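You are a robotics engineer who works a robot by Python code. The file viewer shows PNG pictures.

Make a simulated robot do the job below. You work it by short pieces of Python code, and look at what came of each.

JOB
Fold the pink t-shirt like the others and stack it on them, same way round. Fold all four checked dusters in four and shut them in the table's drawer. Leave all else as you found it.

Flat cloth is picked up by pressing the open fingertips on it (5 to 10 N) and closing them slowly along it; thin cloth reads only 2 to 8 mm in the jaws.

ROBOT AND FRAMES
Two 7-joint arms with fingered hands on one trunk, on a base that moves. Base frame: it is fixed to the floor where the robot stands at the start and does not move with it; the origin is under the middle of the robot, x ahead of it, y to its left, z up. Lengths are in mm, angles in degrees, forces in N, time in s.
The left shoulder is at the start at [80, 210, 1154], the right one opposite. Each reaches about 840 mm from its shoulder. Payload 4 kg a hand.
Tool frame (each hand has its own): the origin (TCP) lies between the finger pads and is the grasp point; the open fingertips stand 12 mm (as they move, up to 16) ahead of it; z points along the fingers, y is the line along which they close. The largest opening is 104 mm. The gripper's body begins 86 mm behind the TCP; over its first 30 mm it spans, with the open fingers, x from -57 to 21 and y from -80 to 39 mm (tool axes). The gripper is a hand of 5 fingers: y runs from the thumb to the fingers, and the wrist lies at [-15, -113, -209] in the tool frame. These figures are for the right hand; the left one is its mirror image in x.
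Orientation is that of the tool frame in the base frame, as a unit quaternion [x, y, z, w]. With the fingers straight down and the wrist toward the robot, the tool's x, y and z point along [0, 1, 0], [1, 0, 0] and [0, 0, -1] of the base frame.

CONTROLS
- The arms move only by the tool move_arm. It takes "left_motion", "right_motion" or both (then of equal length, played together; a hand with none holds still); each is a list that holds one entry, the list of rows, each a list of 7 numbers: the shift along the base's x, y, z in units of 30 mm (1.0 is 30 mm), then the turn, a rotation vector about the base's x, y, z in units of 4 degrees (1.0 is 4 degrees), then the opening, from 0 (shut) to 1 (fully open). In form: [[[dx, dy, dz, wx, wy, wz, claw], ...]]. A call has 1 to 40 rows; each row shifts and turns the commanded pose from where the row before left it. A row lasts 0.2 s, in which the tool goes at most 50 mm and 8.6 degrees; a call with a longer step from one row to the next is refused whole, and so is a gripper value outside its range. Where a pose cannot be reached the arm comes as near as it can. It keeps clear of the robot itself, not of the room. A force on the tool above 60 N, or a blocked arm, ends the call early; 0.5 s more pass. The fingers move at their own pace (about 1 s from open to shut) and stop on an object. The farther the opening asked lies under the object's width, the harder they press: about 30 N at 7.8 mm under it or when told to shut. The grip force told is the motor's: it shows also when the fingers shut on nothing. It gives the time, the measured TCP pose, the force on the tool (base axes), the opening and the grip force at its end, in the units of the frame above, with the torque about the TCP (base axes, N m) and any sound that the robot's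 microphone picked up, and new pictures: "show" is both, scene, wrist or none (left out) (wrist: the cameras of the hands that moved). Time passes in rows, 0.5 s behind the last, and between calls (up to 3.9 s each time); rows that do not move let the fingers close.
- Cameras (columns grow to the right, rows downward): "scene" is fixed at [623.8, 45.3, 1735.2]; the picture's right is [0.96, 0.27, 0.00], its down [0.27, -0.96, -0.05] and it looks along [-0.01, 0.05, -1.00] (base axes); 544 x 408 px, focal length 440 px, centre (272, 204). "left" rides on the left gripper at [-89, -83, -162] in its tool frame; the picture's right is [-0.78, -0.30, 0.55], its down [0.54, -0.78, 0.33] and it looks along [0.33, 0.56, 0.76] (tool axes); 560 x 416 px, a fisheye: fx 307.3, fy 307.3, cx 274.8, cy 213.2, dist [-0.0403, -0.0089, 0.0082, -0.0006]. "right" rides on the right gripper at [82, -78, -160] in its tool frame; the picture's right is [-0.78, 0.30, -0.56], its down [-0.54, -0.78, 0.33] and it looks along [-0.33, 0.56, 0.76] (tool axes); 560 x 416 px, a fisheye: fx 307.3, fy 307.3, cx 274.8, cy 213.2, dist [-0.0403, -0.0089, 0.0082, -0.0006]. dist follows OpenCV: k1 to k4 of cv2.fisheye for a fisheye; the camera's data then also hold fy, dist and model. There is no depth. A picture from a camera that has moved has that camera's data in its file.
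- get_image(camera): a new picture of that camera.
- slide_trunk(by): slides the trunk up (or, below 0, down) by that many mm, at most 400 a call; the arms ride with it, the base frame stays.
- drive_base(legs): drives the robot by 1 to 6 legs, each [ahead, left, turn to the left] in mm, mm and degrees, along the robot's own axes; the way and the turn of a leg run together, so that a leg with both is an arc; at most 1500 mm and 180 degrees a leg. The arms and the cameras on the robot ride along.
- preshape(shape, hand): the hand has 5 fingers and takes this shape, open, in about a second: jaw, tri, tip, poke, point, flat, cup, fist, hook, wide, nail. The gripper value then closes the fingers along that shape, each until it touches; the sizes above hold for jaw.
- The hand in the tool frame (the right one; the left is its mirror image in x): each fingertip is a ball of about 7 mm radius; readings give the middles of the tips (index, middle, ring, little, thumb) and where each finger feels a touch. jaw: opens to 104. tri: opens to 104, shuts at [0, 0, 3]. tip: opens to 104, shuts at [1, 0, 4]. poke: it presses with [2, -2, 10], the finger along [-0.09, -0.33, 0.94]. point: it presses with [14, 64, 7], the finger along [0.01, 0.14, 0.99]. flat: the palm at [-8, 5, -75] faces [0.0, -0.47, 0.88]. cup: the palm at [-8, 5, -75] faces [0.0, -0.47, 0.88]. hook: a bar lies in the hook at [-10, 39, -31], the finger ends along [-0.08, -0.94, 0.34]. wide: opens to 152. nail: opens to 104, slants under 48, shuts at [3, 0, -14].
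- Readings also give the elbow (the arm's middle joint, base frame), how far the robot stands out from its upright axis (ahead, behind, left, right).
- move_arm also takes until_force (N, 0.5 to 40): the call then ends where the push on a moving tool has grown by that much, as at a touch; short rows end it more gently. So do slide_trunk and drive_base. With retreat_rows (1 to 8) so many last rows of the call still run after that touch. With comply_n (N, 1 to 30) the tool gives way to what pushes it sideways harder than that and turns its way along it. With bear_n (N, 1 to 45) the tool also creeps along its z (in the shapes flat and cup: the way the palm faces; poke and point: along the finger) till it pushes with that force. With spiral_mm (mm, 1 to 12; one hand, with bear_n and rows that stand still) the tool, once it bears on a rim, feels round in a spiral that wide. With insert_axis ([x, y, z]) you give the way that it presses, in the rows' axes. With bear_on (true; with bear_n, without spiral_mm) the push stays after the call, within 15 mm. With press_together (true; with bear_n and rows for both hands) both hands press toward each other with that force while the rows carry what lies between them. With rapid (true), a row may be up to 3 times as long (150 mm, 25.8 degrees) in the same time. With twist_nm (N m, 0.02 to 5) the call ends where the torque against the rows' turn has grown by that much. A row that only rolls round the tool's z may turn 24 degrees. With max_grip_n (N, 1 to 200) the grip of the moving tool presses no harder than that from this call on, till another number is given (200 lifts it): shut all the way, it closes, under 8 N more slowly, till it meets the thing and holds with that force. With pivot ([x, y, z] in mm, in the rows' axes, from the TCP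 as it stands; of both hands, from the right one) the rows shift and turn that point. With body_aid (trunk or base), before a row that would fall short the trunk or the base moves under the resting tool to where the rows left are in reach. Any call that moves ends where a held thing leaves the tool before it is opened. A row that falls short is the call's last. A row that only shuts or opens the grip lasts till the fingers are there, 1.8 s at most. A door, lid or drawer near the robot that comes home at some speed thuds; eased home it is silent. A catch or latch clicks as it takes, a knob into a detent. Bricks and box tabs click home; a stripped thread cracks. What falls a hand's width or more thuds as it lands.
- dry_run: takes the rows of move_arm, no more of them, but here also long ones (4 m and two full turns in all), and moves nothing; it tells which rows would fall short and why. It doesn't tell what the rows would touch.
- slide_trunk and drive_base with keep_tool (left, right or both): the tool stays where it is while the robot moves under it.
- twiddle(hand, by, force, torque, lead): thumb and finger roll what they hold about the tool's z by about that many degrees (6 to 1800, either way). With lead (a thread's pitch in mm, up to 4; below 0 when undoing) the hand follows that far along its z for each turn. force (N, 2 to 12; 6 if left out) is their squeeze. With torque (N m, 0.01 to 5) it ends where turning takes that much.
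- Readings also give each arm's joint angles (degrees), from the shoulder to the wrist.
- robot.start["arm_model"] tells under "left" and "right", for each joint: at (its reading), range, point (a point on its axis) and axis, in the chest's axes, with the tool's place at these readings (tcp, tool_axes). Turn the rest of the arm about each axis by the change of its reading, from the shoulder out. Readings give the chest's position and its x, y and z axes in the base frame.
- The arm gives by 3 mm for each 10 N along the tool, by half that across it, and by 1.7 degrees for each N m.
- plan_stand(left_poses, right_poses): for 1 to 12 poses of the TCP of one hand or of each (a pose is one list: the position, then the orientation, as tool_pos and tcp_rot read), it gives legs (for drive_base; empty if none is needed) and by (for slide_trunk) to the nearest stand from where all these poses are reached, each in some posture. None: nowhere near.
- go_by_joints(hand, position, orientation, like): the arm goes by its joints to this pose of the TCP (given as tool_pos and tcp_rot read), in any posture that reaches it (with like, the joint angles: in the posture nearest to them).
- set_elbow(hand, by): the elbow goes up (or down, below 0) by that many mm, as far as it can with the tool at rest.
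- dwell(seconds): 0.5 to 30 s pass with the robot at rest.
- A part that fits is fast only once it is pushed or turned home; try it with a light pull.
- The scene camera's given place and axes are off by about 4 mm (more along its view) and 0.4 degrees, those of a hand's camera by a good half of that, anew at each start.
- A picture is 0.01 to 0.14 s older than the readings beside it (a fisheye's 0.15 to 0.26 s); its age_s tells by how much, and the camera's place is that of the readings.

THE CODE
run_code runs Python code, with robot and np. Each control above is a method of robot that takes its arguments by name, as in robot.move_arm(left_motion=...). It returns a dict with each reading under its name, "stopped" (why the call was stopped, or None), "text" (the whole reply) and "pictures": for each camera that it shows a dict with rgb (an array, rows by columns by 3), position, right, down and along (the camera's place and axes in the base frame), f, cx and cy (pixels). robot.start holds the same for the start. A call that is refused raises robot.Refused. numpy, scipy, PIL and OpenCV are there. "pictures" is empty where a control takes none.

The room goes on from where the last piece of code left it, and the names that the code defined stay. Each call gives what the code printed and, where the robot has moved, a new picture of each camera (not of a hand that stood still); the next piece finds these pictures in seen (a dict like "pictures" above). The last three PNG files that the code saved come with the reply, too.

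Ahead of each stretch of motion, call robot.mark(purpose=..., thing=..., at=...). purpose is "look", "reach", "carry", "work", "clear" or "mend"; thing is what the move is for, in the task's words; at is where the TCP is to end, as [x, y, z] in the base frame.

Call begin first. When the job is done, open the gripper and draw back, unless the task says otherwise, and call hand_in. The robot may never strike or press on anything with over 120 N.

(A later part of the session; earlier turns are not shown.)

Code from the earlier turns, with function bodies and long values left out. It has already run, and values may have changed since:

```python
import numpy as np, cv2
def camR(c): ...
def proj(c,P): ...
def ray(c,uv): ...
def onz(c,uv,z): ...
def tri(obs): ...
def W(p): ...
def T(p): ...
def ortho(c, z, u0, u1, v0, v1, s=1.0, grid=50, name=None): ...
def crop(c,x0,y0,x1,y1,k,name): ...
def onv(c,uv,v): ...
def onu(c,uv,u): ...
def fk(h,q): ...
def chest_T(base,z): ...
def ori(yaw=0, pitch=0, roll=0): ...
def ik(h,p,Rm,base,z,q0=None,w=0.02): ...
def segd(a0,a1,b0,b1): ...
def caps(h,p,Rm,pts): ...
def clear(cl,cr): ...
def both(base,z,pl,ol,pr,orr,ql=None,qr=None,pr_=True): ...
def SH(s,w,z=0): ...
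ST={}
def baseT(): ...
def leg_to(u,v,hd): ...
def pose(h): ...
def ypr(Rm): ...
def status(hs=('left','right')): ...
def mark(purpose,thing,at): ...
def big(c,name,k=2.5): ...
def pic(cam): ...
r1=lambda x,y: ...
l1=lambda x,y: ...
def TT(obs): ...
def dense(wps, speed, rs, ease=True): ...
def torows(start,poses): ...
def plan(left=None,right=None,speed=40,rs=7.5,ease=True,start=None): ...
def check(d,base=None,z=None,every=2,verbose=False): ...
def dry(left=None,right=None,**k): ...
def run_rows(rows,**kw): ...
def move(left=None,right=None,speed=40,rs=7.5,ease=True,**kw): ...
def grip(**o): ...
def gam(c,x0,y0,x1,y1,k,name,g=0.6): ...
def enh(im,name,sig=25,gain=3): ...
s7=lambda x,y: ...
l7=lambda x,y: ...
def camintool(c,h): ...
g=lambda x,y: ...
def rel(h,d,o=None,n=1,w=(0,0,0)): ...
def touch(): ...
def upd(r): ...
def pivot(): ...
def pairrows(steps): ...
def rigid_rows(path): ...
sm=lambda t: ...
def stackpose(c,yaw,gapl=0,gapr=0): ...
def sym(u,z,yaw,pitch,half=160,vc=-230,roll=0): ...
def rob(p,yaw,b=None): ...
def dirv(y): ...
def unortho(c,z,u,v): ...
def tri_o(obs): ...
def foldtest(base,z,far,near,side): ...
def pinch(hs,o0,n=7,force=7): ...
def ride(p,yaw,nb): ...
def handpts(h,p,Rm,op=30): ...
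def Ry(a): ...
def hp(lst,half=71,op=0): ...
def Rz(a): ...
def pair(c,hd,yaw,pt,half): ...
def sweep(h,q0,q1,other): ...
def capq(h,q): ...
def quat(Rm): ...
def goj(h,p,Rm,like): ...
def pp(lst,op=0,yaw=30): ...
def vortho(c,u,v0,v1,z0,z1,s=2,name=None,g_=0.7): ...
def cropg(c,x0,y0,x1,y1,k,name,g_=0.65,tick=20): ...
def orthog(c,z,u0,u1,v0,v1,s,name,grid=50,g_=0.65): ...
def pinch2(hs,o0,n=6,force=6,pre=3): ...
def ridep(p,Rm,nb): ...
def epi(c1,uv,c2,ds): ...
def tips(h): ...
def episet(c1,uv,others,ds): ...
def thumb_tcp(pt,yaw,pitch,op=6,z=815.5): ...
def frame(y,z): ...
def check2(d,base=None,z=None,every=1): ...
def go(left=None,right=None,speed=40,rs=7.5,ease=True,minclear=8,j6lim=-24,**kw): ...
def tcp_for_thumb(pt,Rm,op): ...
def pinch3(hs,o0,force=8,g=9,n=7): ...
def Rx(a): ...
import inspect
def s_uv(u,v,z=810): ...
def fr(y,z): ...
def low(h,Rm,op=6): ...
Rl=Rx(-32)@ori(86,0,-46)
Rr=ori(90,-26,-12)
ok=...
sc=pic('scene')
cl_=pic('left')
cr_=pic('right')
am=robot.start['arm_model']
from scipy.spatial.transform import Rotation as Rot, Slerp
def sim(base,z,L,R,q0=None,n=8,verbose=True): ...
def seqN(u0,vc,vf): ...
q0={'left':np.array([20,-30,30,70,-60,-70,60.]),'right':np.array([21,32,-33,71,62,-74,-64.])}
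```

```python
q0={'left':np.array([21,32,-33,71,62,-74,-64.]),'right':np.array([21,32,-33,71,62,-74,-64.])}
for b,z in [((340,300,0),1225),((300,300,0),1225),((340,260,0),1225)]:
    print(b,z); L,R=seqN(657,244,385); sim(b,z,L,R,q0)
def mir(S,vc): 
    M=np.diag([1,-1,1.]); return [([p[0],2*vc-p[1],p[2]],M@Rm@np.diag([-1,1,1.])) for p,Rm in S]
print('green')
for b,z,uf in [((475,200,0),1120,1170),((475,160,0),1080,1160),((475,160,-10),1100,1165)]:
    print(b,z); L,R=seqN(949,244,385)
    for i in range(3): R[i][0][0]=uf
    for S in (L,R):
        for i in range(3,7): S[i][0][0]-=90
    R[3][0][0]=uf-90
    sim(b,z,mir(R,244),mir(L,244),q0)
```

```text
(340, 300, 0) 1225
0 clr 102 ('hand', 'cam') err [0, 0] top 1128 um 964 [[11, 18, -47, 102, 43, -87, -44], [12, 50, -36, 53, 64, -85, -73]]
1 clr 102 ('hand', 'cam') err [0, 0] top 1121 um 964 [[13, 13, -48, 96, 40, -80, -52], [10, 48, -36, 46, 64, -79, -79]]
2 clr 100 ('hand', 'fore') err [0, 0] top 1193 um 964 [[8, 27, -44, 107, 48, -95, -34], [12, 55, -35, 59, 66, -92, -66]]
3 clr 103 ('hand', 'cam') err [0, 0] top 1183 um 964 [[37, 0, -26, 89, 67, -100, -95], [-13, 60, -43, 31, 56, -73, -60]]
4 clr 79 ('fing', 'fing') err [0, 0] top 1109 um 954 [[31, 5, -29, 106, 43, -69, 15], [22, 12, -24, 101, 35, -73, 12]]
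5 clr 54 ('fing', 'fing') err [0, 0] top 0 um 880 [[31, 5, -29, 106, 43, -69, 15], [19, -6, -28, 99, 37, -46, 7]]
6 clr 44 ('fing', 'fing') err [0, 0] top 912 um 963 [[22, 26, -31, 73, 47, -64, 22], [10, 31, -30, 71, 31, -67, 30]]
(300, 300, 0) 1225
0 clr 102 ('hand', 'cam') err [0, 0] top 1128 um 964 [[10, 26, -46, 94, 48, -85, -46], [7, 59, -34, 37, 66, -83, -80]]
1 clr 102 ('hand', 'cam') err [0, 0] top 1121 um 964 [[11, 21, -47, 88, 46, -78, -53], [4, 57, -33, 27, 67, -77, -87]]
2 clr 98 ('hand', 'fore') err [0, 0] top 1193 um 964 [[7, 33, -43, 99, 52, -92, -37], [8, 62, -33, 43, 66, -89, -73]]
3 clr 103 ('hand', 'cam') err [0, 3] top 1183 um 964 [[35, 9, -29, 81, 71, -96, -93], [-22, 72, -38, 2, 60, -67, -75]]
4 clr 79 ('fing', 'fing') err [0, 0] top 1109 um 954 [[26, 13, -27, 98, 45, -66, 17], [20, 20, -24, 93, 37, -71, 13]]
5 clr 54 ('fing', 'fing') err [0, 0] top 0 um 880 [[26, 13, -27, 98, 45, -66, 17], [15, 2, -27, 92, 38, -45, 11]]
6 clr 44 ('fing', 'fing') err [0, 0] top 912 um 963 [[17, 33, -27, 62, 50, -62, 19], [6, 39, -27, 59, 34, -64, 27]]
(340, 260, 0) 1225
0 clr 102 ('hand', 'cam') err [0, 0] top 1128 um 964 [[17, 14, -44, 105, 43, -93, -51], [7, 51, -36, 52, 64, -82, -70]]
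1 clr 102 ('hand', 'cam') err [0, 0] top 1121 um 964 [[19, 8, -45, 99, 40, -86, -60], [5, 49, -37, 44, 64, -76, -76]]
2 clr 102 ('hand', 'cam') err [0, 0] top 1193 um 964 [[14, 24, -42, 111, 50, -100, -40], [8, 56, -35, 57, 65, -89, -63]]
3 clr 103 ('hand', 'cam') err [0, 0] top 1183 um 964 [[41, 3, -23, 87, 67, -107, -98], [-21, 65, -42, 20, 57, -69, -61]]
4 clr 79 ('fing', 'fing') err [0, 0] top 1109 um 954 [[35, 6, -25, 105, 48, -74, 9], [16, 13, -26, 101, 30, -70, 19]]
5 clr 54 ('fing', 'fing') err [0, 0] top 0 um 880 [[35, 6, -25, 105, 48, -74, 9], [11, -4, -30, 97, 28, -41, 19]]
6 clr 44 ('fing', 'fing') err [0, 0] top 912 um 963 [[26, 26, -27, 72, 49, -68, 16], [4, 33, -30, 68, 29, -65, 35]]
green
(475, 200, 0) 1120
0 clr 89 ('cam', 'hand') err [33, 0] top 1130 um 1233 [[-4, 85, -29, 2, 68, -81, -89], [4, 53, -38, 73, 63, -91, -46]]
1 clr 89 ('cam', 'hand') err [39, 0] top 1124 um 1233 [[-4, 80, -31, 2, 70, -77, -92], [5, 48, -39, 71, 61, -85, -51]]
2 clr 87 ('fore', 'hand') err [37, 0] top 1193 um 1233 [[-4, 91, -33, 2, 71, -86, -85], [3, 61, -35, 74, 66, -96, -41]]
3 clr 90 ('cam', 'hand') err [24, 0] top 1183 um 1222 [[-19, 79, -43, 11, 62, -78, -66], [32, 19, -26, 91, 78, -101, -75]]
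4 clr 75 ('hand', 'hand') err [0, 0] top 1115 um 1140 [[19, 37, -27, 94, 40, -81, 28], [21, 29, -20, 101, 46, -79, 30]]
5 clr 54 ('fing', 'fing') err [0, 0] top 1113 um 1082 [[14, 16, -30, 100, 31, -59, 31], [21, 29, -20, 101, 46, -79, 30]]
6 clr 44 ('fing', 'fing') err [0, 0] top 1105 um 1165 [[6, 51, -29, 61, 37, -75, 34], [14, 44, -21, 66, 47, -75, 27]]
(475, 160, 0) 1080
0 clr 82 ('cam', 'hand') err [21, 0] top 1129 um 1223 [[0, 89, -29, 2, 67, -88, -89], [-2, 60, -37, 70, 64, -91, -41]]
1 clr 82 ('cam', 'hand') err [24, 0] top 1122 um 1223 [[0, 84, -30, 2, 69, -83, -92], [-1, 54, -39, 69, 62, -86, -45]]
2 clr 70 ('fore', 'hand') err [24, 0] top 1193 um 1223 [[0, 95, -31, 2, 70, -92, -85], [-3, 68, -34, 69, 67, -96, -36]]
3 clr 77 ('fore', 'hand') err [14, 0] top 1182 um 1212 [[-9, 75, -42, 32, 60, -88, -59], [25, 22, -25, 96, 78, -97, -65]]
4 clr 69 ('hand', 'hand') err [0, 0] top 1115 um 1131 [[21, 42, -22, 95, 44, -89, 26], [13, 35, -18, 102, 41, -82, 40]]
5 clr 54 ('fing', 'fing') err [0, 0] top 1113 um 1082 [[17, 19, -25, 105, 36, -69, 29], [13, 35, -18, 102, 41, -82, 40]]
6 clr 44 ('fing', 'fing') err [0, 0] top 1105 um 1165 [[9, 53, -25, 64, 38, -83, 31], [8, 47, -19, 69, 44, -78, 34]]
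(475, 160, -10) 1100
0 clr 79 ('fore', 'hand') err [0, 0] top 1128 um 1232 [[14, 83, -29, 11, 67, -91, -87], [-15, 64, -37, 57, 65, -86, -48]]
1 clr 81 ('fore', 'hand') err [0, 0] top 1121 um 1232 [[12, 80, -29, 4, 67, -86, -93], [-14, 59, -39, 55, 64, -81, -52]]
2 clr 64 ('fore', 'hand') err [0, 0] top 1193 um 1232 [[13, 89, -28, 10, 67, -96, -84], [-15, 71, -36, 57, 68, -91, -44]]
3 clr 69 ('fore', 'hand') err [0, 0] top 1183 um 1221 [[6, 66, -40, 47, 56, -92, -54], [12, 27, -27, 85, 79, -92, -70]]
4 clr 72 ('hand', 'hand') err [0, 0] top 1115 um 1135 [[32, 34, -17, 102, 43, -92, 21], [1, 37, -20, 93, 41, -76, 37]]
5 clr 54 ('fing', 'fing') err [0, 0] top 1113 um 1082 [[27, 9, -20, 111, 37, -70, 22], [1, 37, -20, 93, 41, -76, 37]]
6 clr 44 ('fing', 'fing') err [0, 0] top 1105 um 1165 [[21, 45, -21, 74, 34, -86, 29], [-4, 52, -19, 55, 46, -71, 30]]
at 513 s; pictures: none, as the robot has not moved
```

```python
nb=(345,300,0)
mark('reach','middle line of the orange duster',[679,244,870])
pl,Rl=ridep([679,244,875],ori(-90,1.5,0),nb); pr,Rr=ridep([897,244,875],ori(90,1.5,0),nb); print(pl,pr)
ok=go([([790,0,905],ori(-15,0,-18),45),(pl,Rl,54)],[([975,-30,895],ori(86,-6,-2),45),(pr,Rr,54)],speed=35)
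if ok: upd(robot.drive_base(legs=[leg_to(*nb)]))
status()
sc=pic('scene'); cl_=pic('left'); cr_=pic('right')
orthog(cl_,800,620,960,80,420,2.5,'a.png'); orthog(cr_,800,620,960,80,420,2.5,'b.png')
```

```text
[ 750.3 -144.4  875. ] [ 968.3 -144.4  875. ]
rows 21 clear (79, ('cam', 'cam'), 0) j6max {'left': -55, 'right': -70} err 0 shelf top 1178 umax 1035 vmin -415 zlow 890 {'left': [-19, 13, -11, 103, 35, -94, -50], 'right': [12, 49, -34, 56, 62, -87, -72]}
  >> left joints allow a turn about the tool's z of: [170.0, -120.0] | right joints allow a turn about the tool's z of: [220.0, -60.0]
t 520.6 stopped None base [342.5 294.7   0.1] chest z 1224.8
  left [676.7 241.5 875.1] ypr [-89.7   1.6  -0.3] w 53.3 g 0.1 F [ 0.  -3.2 -1.1] q [-22  13  -9 104  34 -94 -49] elb [468.8 495.4 928. ]
  right [894.3 241.5 874.7] ypr [89.8  1.4 -0.1] w 53.1 g 0.1 F [-0.7 -1.1  0.6] q [ 14  48 -37  59  63 -87 -70] elb [ 629.4   26.9 1013. ]
at 521 s; pictures: scene, right, left, a.png, b.png
```

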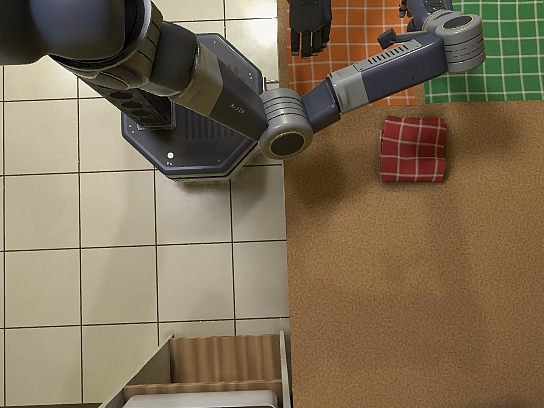

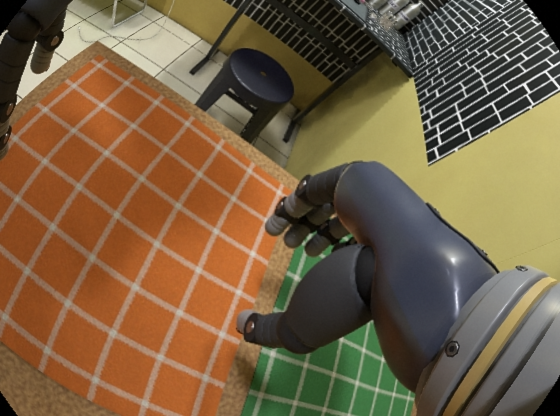

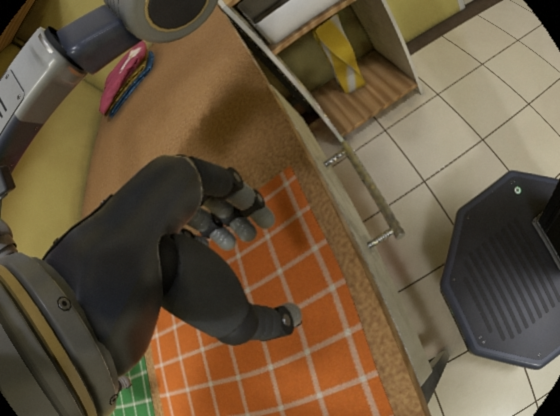

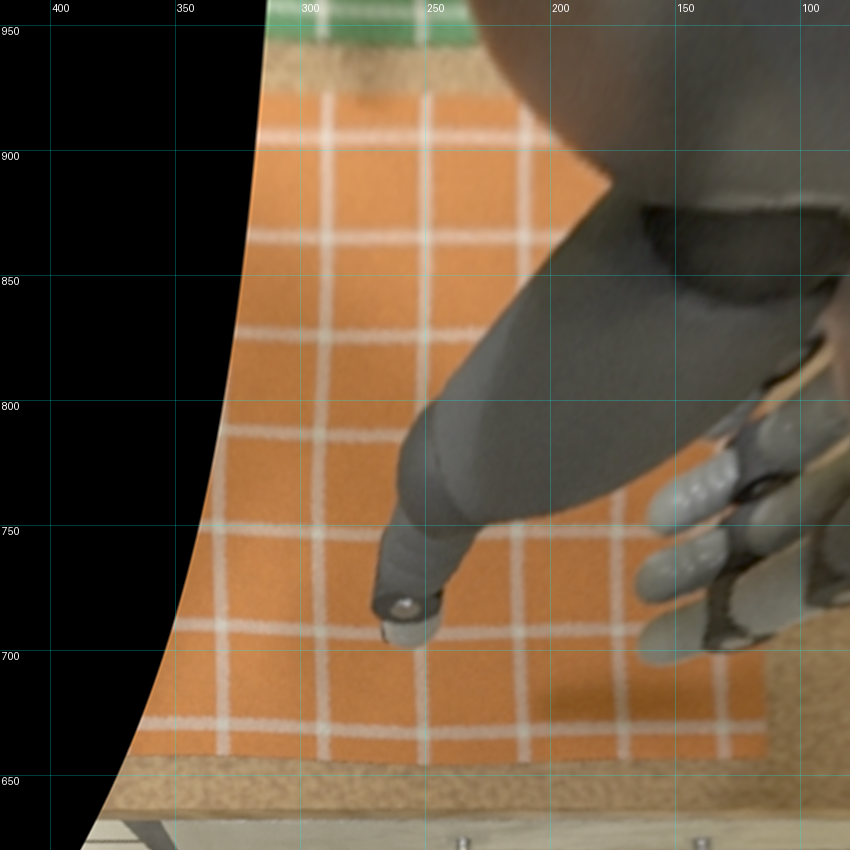

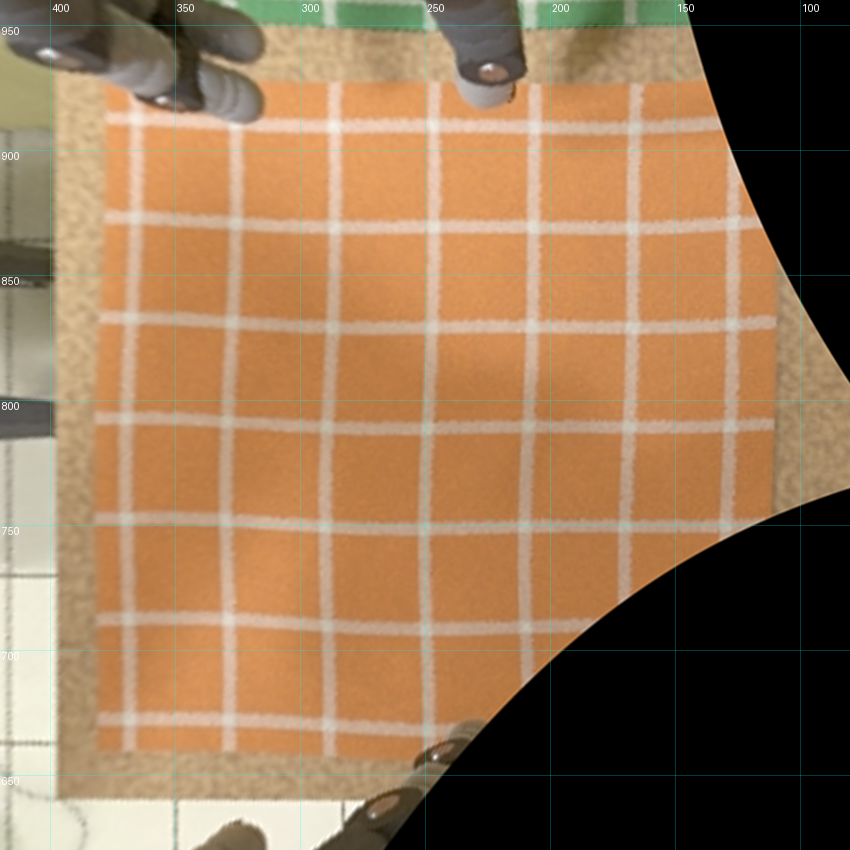

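```python
ok=go([([677,247,816.5],ori(-90,1.5,0),54)],[([899,245,816.5],ori(90,1.5,0),54)],speed=22)
status()
if ok:
    mark('work','pinch the middle line of the orange duster',[677,247,812])
    pinch3(('left','right'),{'left':54,'right':54},force=8,g=9)
sc=pic('scene'); cl_=pic('left'); cr_=pic('right')
cropg(cr_,60,60,460,416,2.5,'a.png'); cropg(cl_,100,60,500,416,2.5,'b.png')
```

```text
rows 4 clear (101, ('hand', 'cam'), 0) j6max {'left': -85, 'right': -79} err 0 shelf top 1122 umax 966 vmin -34 zlow 832 {'left': [-20, 8, -8, 97, 35, -85, -59], 'right': [10, 48, -37, 46, 64, -79, -79]}
  >> left joints allow a turn about the tool's z of: [140.0, -140.0] | right joints allow a turn about the tool's z of: [200.0, -40.0]
t 521.9 stopped None base [342.4 294.8   0.1] chest z 1224.8
  left [676.8 247.  816.6] ypr [-90.2   1.6   0.1] w 53.3 g 0.0 F [-0.2 -3.1 -0.4] q [-21   7  -9  98  34 -85 -58] elb [442.2 507.1 925. ]
  right [898.5 244.3 815.8] ypr [89.8  1.4 -0.1] w 53.1 g 0.1 F [-1.6 -1.9 -0.2] q [ 12  46 -37  51  63 -80 -77] elb [ 624.2   37.  1005. ]
  >> left joints allow a turn about the tool's z of: [140.0, -140.0] | right joints allow a turn about the tool's z of: [200.0, -40.0]
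t 523.2 stopped None base [342.4 294.8   0.1] chest z 1225.0
  left [676.8 246.5 811.6] ypr [-90.1   1.3   0.3] w 54.0 g 0.1 F [-0.5 -3.1 10.2] q [-21   7  -9  97  34 -84 -58] elb [442.2 507.1 925. ]
  right [898.8 244.9 812.6] ypr [89.8  1.  -0.3] w 53.6 g 0.1 F [-1.4 -2.2  8.8] q [ 12  46 -37  50  62 -80 -78] elb [ 624.5   37.9 1005. ]
{'left': [[-6.5, 33.9, 4.1], [10.4, 34.1, 4.2], [27.5, 35.2, 0.2], [43.7, 36.3, -12.4], [-0.6, -35.8, 3.7]], 'right': [[5.4, 33.9, 3.4], [-10.9, 34.1, 3.8], [-27.6, 34.7, 0.2], [-43.3, 36.4, -11.6], [0.2, -35.5, 2.8]]}
  >> left joints allow a turn about the tool's z of: [140.0, -140.0] | right joints allow a turn about the tool's z of: [200.0, -40.0]
t 526.9 stopped None base [342.4 294.8   0.1] chest z 1224.9
  left [677.1 244.2 809.9] ypr [-90.1   2.4   0.2] w 13.2 g 9.9 F [-0.2 -6.5  9.7] q [-21   7  -9  97  35 -83 -59] elb [441.2 507.4 925. ]
  right [899.5 246.9 810.2] ypr [89.8  2.  -0.4] w 17.2 g 9.0 F [0.6 0.6 8.4] q [ 11  46 -36  49  63 -79 -79] elb [ 624.8   38.9 1005. ]
{'left': [[-5.8, 12.0, 3.2], [10.7, 10.5, 3.7], [26.6, 9.3, 0.0], [42.1, 10.8, -12.4], [-0.8, -3.3, -0.6]], 'right': [[5.9, 11.7, 3.1], [-10.0, 15.5, 2.1], [-28.4, 11.4, 1.8], [-43.5, 14.4, -12.2], [1.1, -4.1, -0.9]]}
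at 527 s; pictures: scene, right, left, a.png, b.png
```

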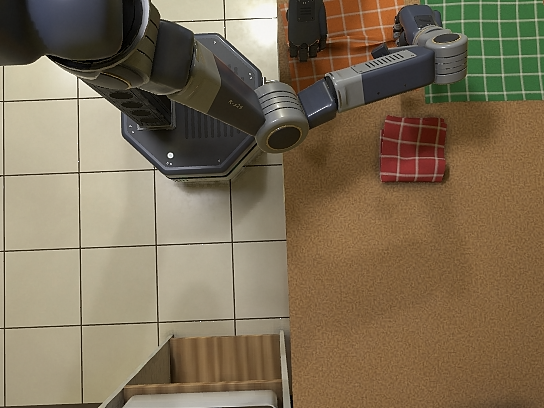

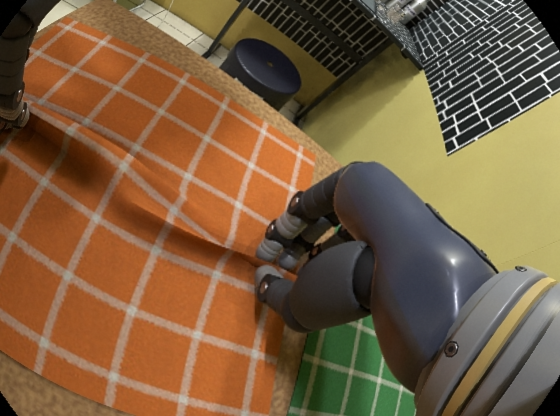

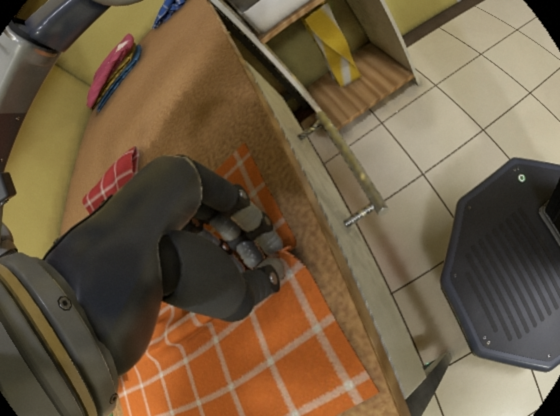

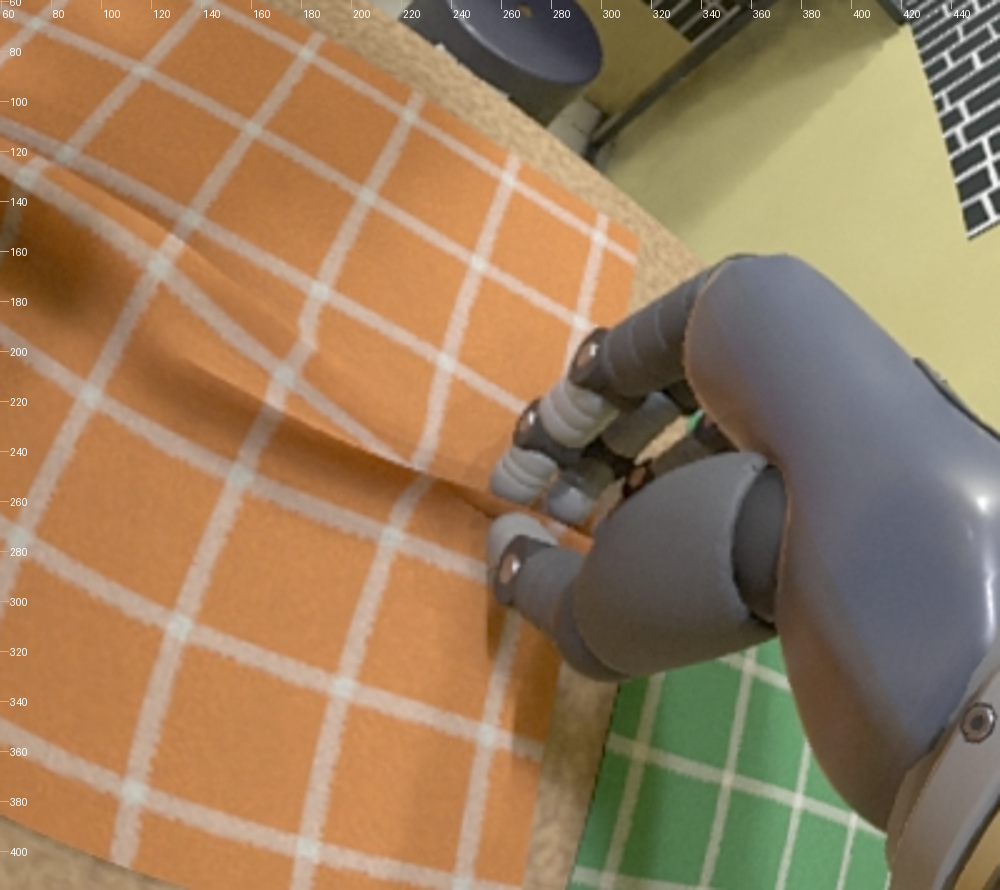

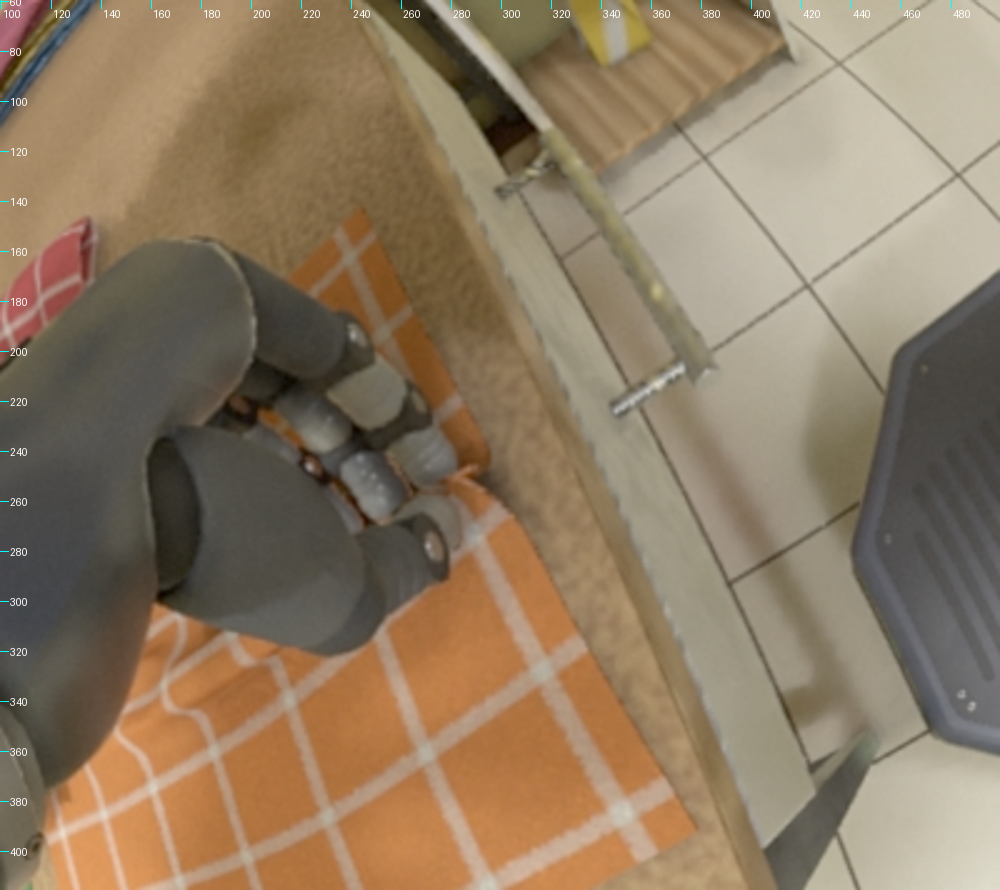

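```python
grip(left=[0,0,0],right=[0,0,0],max_grip_n=16)
status(); print(ST['left_fingertips'],ST['right_fingertips'])
mark('carry','orange duster',[677,246,935])
ok=go([([677,246,862],ori(-90,1.5,0),0)],[([899,246,862],ori(90,1.5,0),0)],speed=12)
status()
cl_=pic('left'); cr_=pic('right')
cropg(cr_,0,60,400,416,2.5,'a.png'); cropg(cl_,100,60,500,416,2.5,'b.png')
```

```text
>> left joints allow a turn about the tool's z of: [140.0, -140.0] | right joints allow a turn about the tool's z of: [200.0, -40.0]
t 528.0 stopped None base [342.4 294.8   0.1] chest z 1224.9
  left [677.1 244.  810.8] ypr [-90.1   2.4   0.2] w 7.0 g 15.8 F [-1.7 -6.4 11.4] q [-21   7  -9  97  35 -83 -59] elb [441.2 507.4 925. ]
  right [899.6 246.8 810.8] ypr [89.7  2.  -0.3] w 10.4 g 16.6 F [1.4 0.6 8.6] q [ 11  46 -36  49  63 -79 -79] elb [ 624.8   38.9 1005. ]
[[-6.6, 11.2, 3.5], [10.8, 9.3, 2.6], [26.3, 6.2, 0.8], [42.9, 8.4, -11.8], [-0.8, -3.3, -0.6]] [[5.7, 10.6, 3.2], [-11.1, 10.7, 3.1], [-27.9, 9.0, 0.0], [-42.6, 11.7, -11.5], [0.7, -1.7, -0.2]]
rows 6 clear (103, ('hand', 'cam'), 0) j6max {'left': -85, 'right': -79} err 0 shelf top 1120 umax 966 vmin -30 zlow 832 {'left': [-20, 12, -8, 102, 35, -93, -53], 'right': [11, 50, -36, 53, 64, -84, -73]}
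  >> left joints allow a turn about the tool's z of: [170.0, -120.0] | right joints allow a turn about the tool's z of: [210.0, -50.0]
t 530.5 stopped None base [342.4 294.8   0.1] chest z 1224.8
  left [676.6 249.4 855.5] ypr [-90.1   0.5  -0.1] w 5.5 g 16.2 F [ 0.8 -3.2 -0.5] q [-21  11  -9 103  34 -92 -52] elb [459.  500.6 926. ]
  right [898.2 243.7 856. ] ypr [90.3  1.  -0. ] w 2.9 g 15.3 F [-1.1 -1.7 -2.1] q [ 13  48 -36  56  62 -85 -73] elb [ 630.2   32.9 1012. ]
at 530 s; pictures: scene, right, left, a.png, b.png
```

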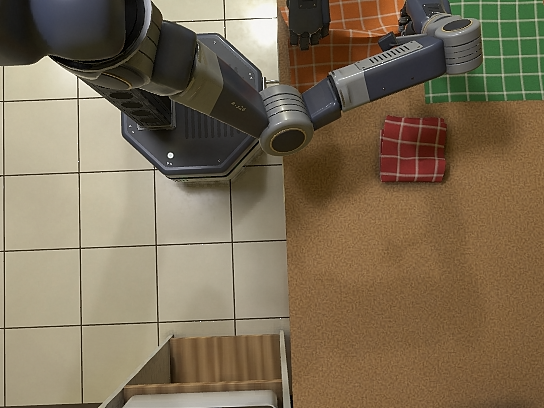

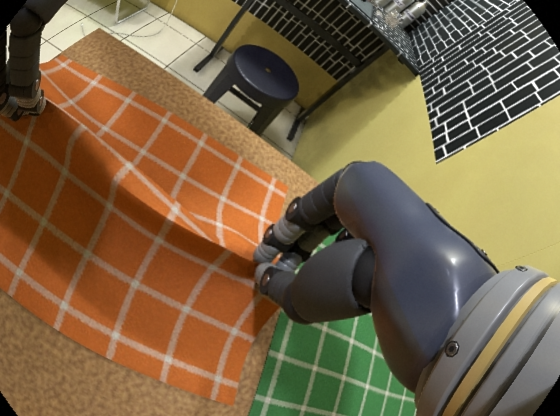

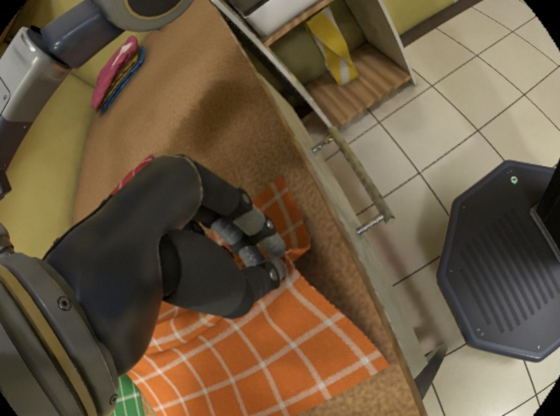

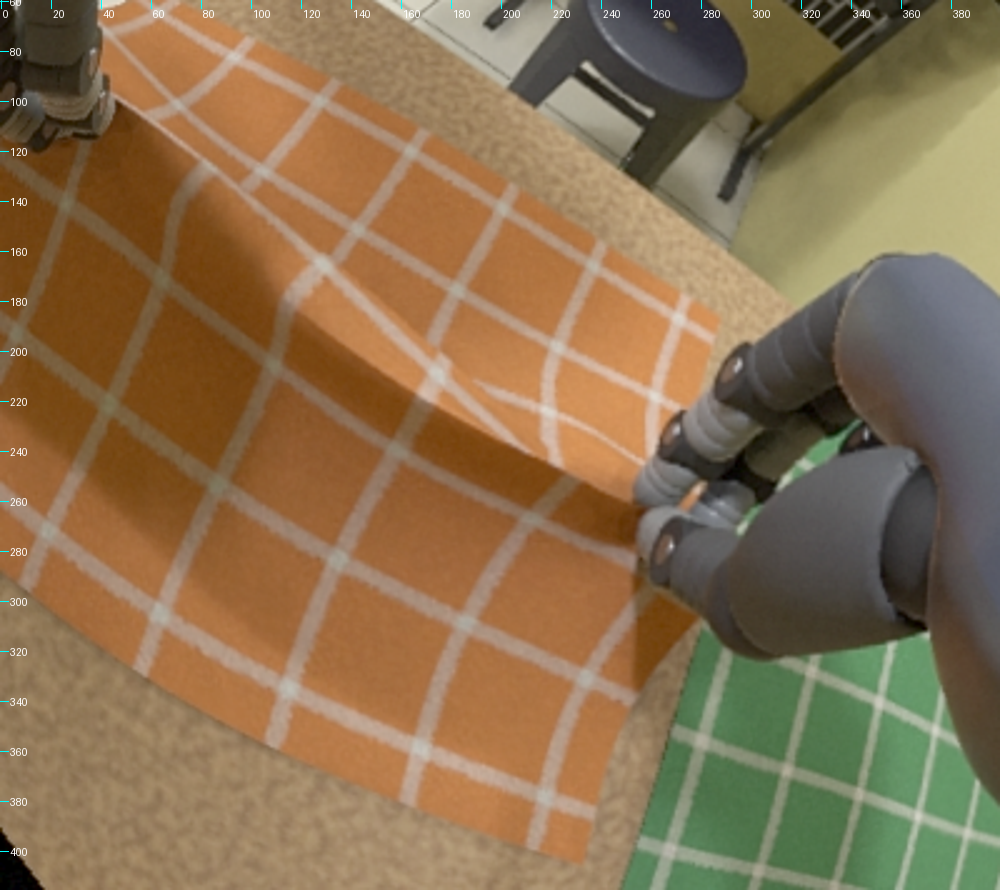

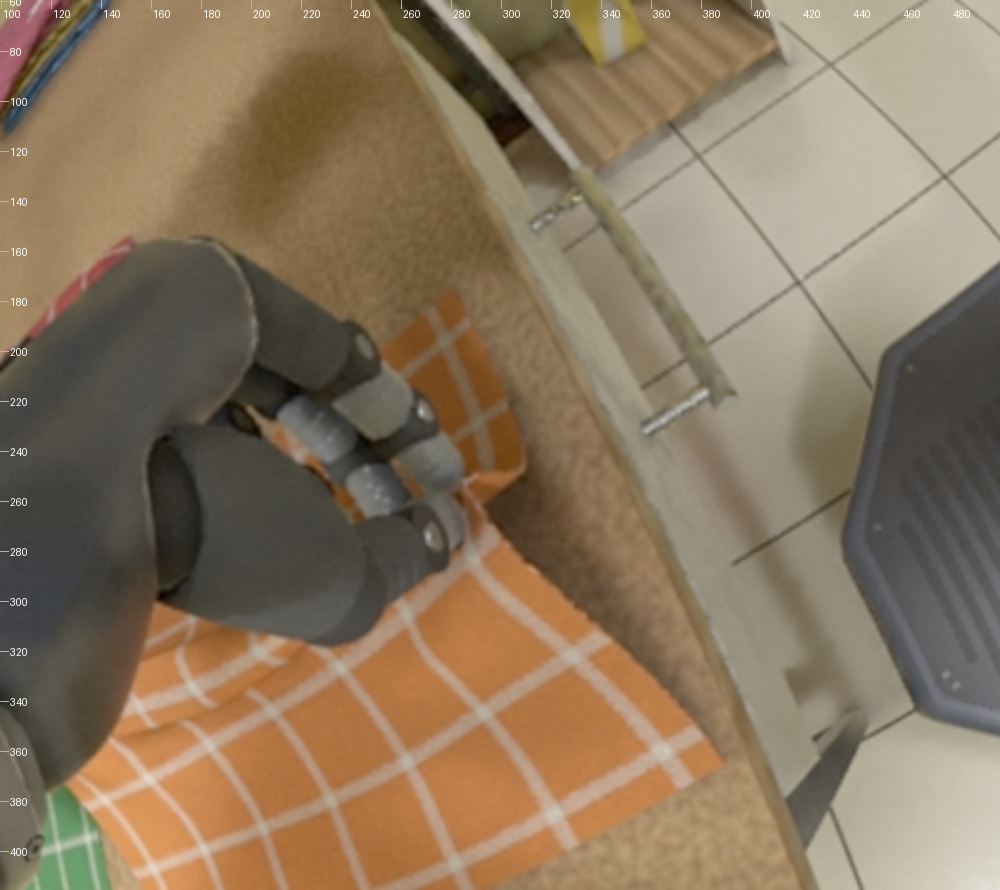

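```python
def two(v,z,pt,zl=None): return ([676,v,z if zl is None else zl],ori(-90,pt,0),0),([900,v,z],ori(90,-pt*0.7,0),0)
P=[two(242,905,0),two(226,942,0)]
ok=go([p[0] for p in P],[p[1] for p in P],speed=20)
status()
cl_=pic('left'); cr_=pic('right'); sc=pic('scene')
cropg(cr_,0,40,400,416,2.5,'a.png'); cropg(cl_,100,60,500,416,2.5,'b.png')
```

```text
rows 6 clear (91, ('hand', 'fore'), 5) j6max {'left': -94, 'right': -85} err 0 shelf top 1203 umax 967 vmin -42 zlow 881 {'left': [-24, 24, -9, 107, 35, -104, -40], 'right': [13, 56, -34, 59, 64, -94, -66]}
  >> left joints allow a turn about the tool's z of: [170.0, -250.0] | right joints allow a turn about the tool's z of: [120.0, -70.0]
t 532.2 stopped None base [342.4 294.8   0.1] chest z 1224.8
  left [676.9 225.3 942.2] ypr [-90.1   0.5   0. ] w 5.5 g 15.9 F [-0.3 -2.  -1.2] q [ -24   23  -10  108   35 -104  -39] elb [518.2 472.2 942. ]
  right [899.8 225.9 942.1] ypr [90.3  0.2  0.1] w 2.9 g 15.8 F [ 0.6 -1.6 -0.2] q [ 14  54 -33  62  64 -96 -65] elb [ 650.    22.4 1036. ]
at 532 s; pictures: scene, right, left, a.png, b.png
```

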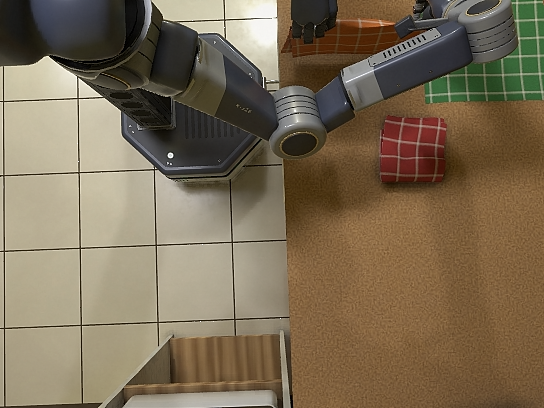

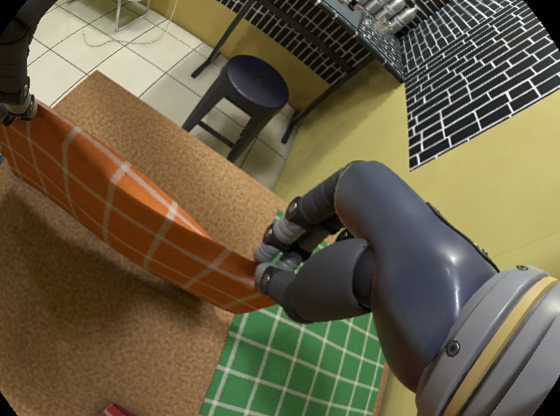

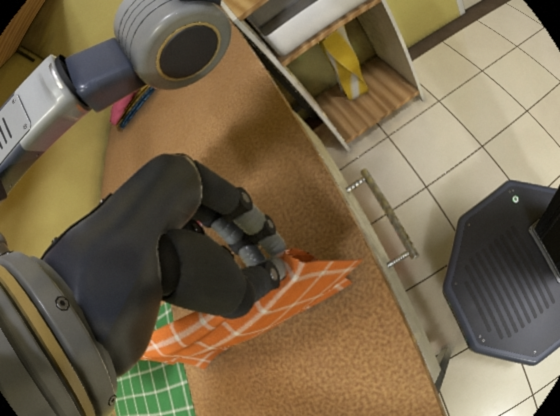

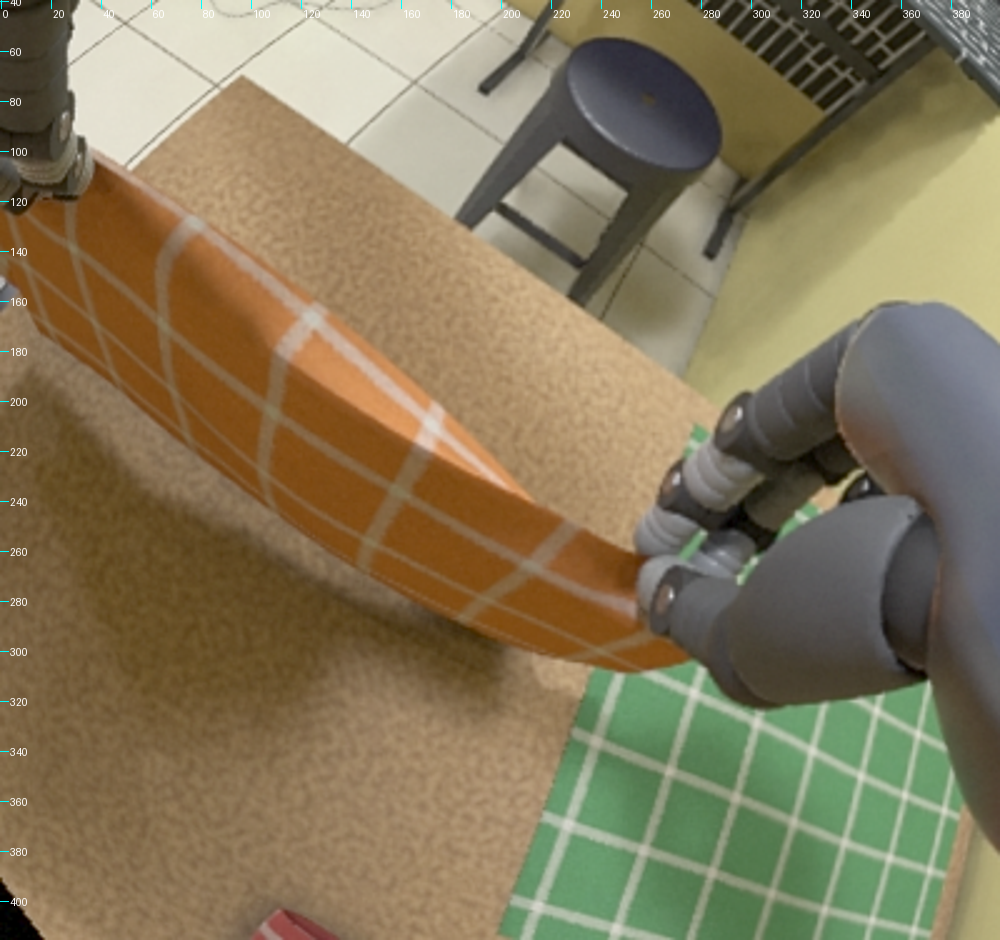

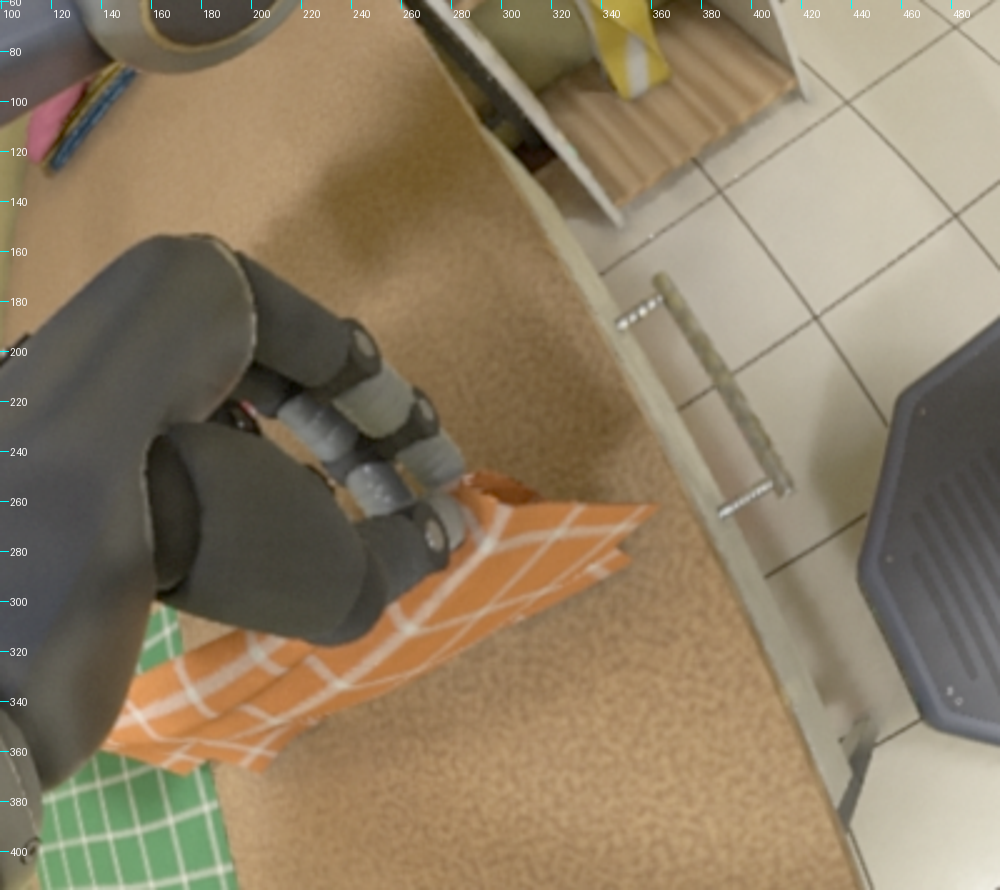

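```python
mark('work','first fold of the orange duster',[676,368,828])
P=[two(268,912,8),two(325,862,18),two(370,824,26,828)]
ok=go([p[0] for p in P],[p[1] for p in P],speed=18)
status()
cl_=pic('left'); cr_=pic('right'); sc=pic('scene')
orthog(cl_,802,600,960,120,440,2.5,'a.png'); orthog(cr_,802,600,960,120,440,2.5,'b.png'); orthog(sc,802,600,960,120,440,2.5,'c.png')
```

```text
rows 12 clear (94, ('hand', 'fore'), 0) j6max {'left': -98, 'right': -73} err 0 shelf top 1200 umax 967 vmin -36 zlow 833 {'left': [1, 0, 12, 94, 63, -103, -92], 'right': [-17, 63, -42, 25, 53, -73, -59]}
  >> left joints allow a turn about the tool's z of: [30.0, -230.0] | right joints allow a turn about the tool's z of: [130.0, -10.0]
t 536.1 stopped None base [342.4 294.8   0.1] chest z 1225.0
  left [675.8 371.3 827.9] ypr [-89.6  25.6  -0.2] w 5.5 g 16.0 F [ 2.  -2.6 -1.2] q [   0   -2   11   96   63 -102  -91] elb [395.7 506.3 925.9]
  right [899.6 371.3 823.4] ypr [ 89.9 -18.6   0.3] w 2.9 g 16.0 F [-0.4 -2.1 -0.8] q [-15  61 -43  31  52 -75 -57] elb [ 676.4  144.1 1068. ]
at 536 s; pictures: scene, right, left, a.png, b.png, c.png
```

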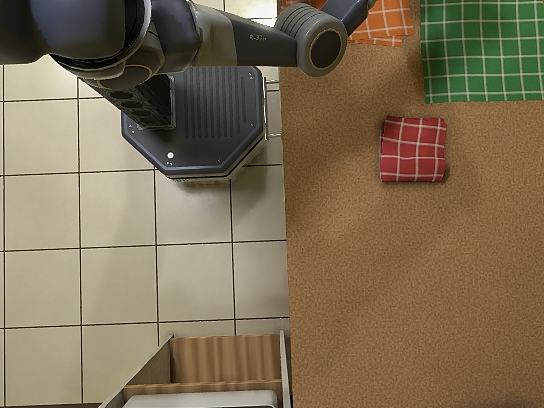

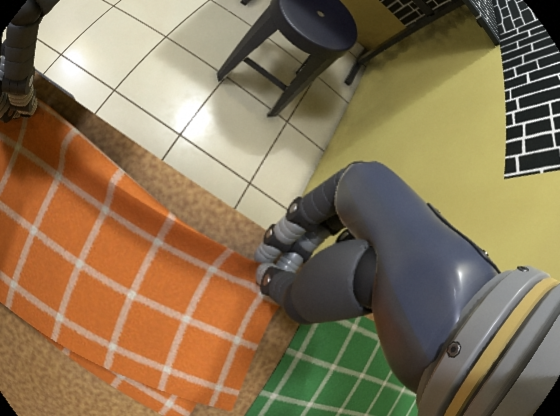

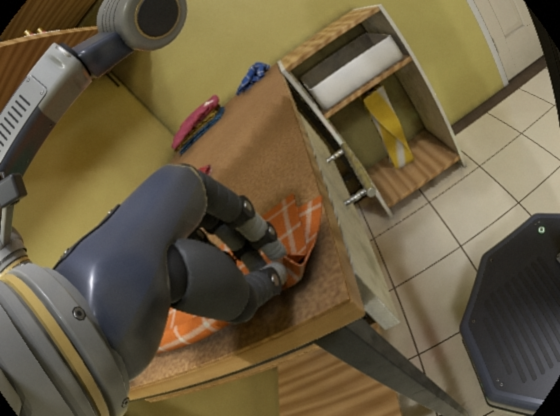

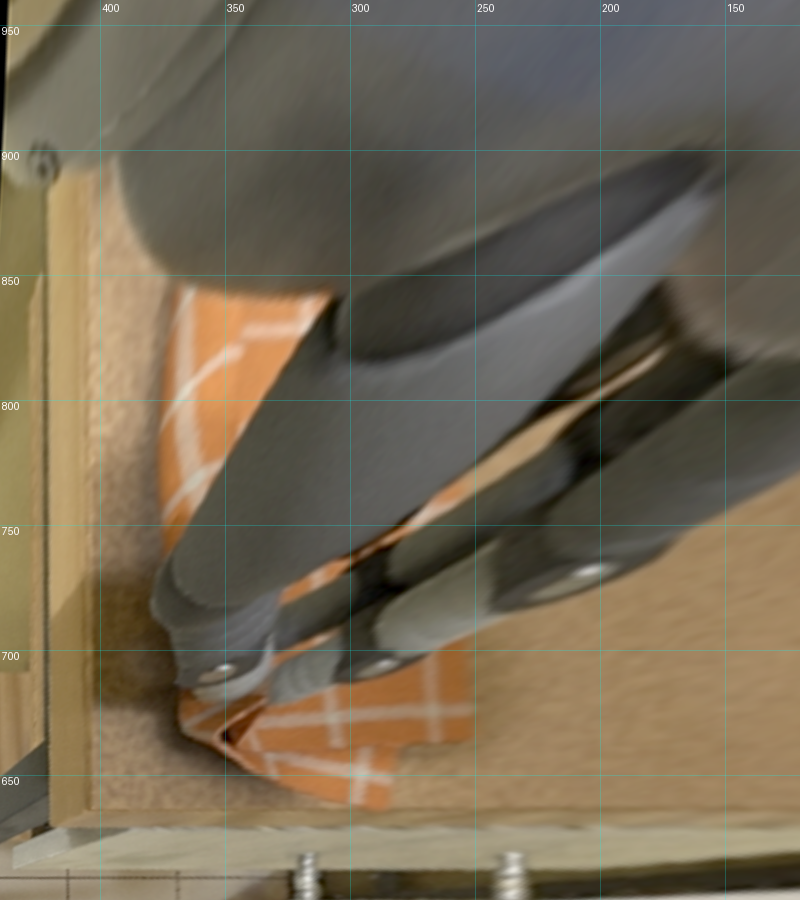

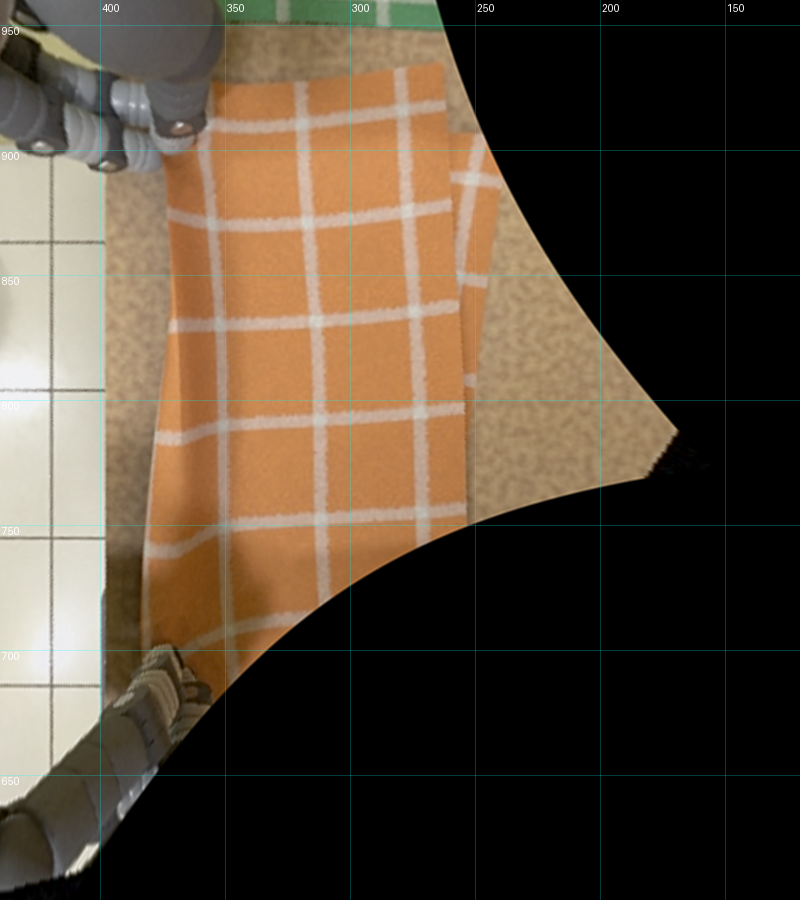

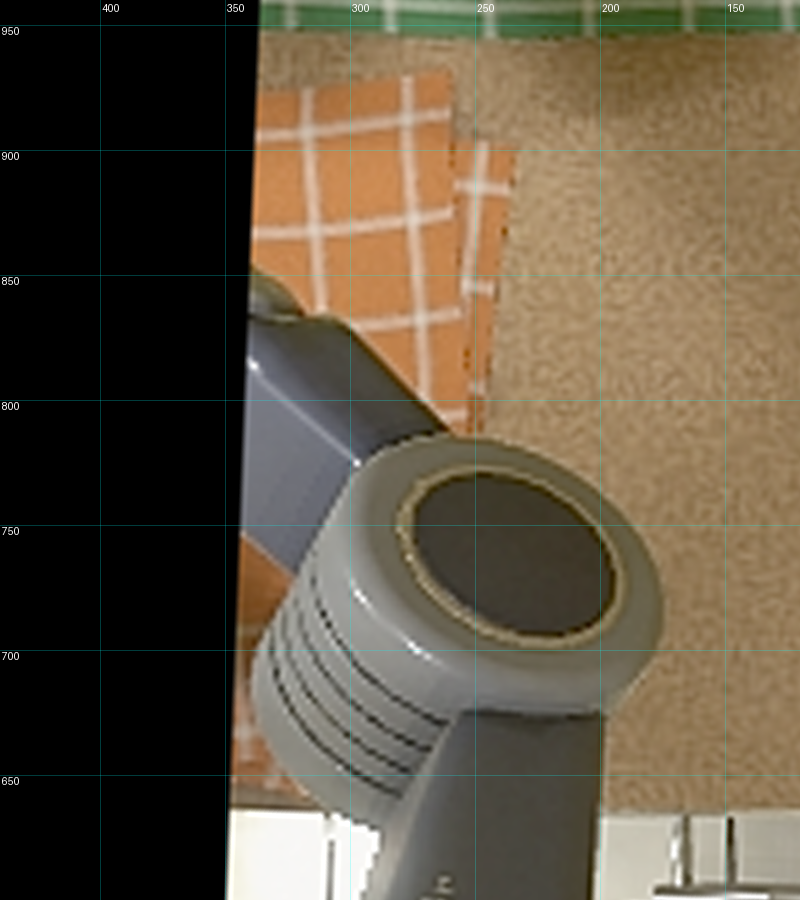

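```python
mark('mend','top layer of the orange duster',[700,320,818])
L=[([676,373,828],ori(-90,25,0),22),([677,382,845],ori(-90,18,0),24),([692,345,858],ori(-87,4,0),10),([700,318,840],ori(-86,0,0),6),([700,318,821],ori(-86,0,0),6)]
R=[([900,373,824],ori(90,-18,0),22),([900,382,842],ori(90,-14,0),24),([902,330,855],ori(91,-3,0),10),([900,290,840],ori(92,0,0),6),([900,290,821],ori(92,0,0),6)]
ok=go(L,R,speed=16)
status()
cl_=pic('left'); cr_=pic('right'); sc=pic('scene')
orthog(cl_,802,600,960,120,440,2.5,'a.png'); orthog(cr_,802,600,960,120,440,2.5,'b.png'); orthog(sc,802,600,960,120,440,2.5,'c.png')
```

```text
rows 10 clear (102, ('hand', 'cam'), 3) j6max {'left': -93, 'right': -73} err 0 shelf top 1127 umax 971 vmin -1 zlow 836 {'left': [-13, 7, -1, 100, 35, -93, -66], 'right': [3, 51, -35, 43, 62, -77, -76]}
  >> left joints allow a turn about the tool's z of: [170.0, -140.0] | right joints allow a turn about the tool's z of: [190.0, -30.0]
t 538.5 stopped None base [342.4 294.8   0.1] chest z 1224.9
  left [699.9 317.  821.4] ypr [-86.2   0.5  -0.1] w 5.5 g 0.0 F [-0.3 -2.9 -0.4] q [-13   6  -2 101  35 -92 -65] elb [434.3 508.6 924. ]
  right [900.4 289.6 820.9] ypr [92.1 -0.  -0.2] w 5.9 g 0.1 F [-0.5 -2.3  0.8] q [  5  49 -37  47  62 -78 -75] elb [ 640.    60.2 1016. ]
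at 538 s; pictures: scene, right, left, a.png, b.png, c.png
```

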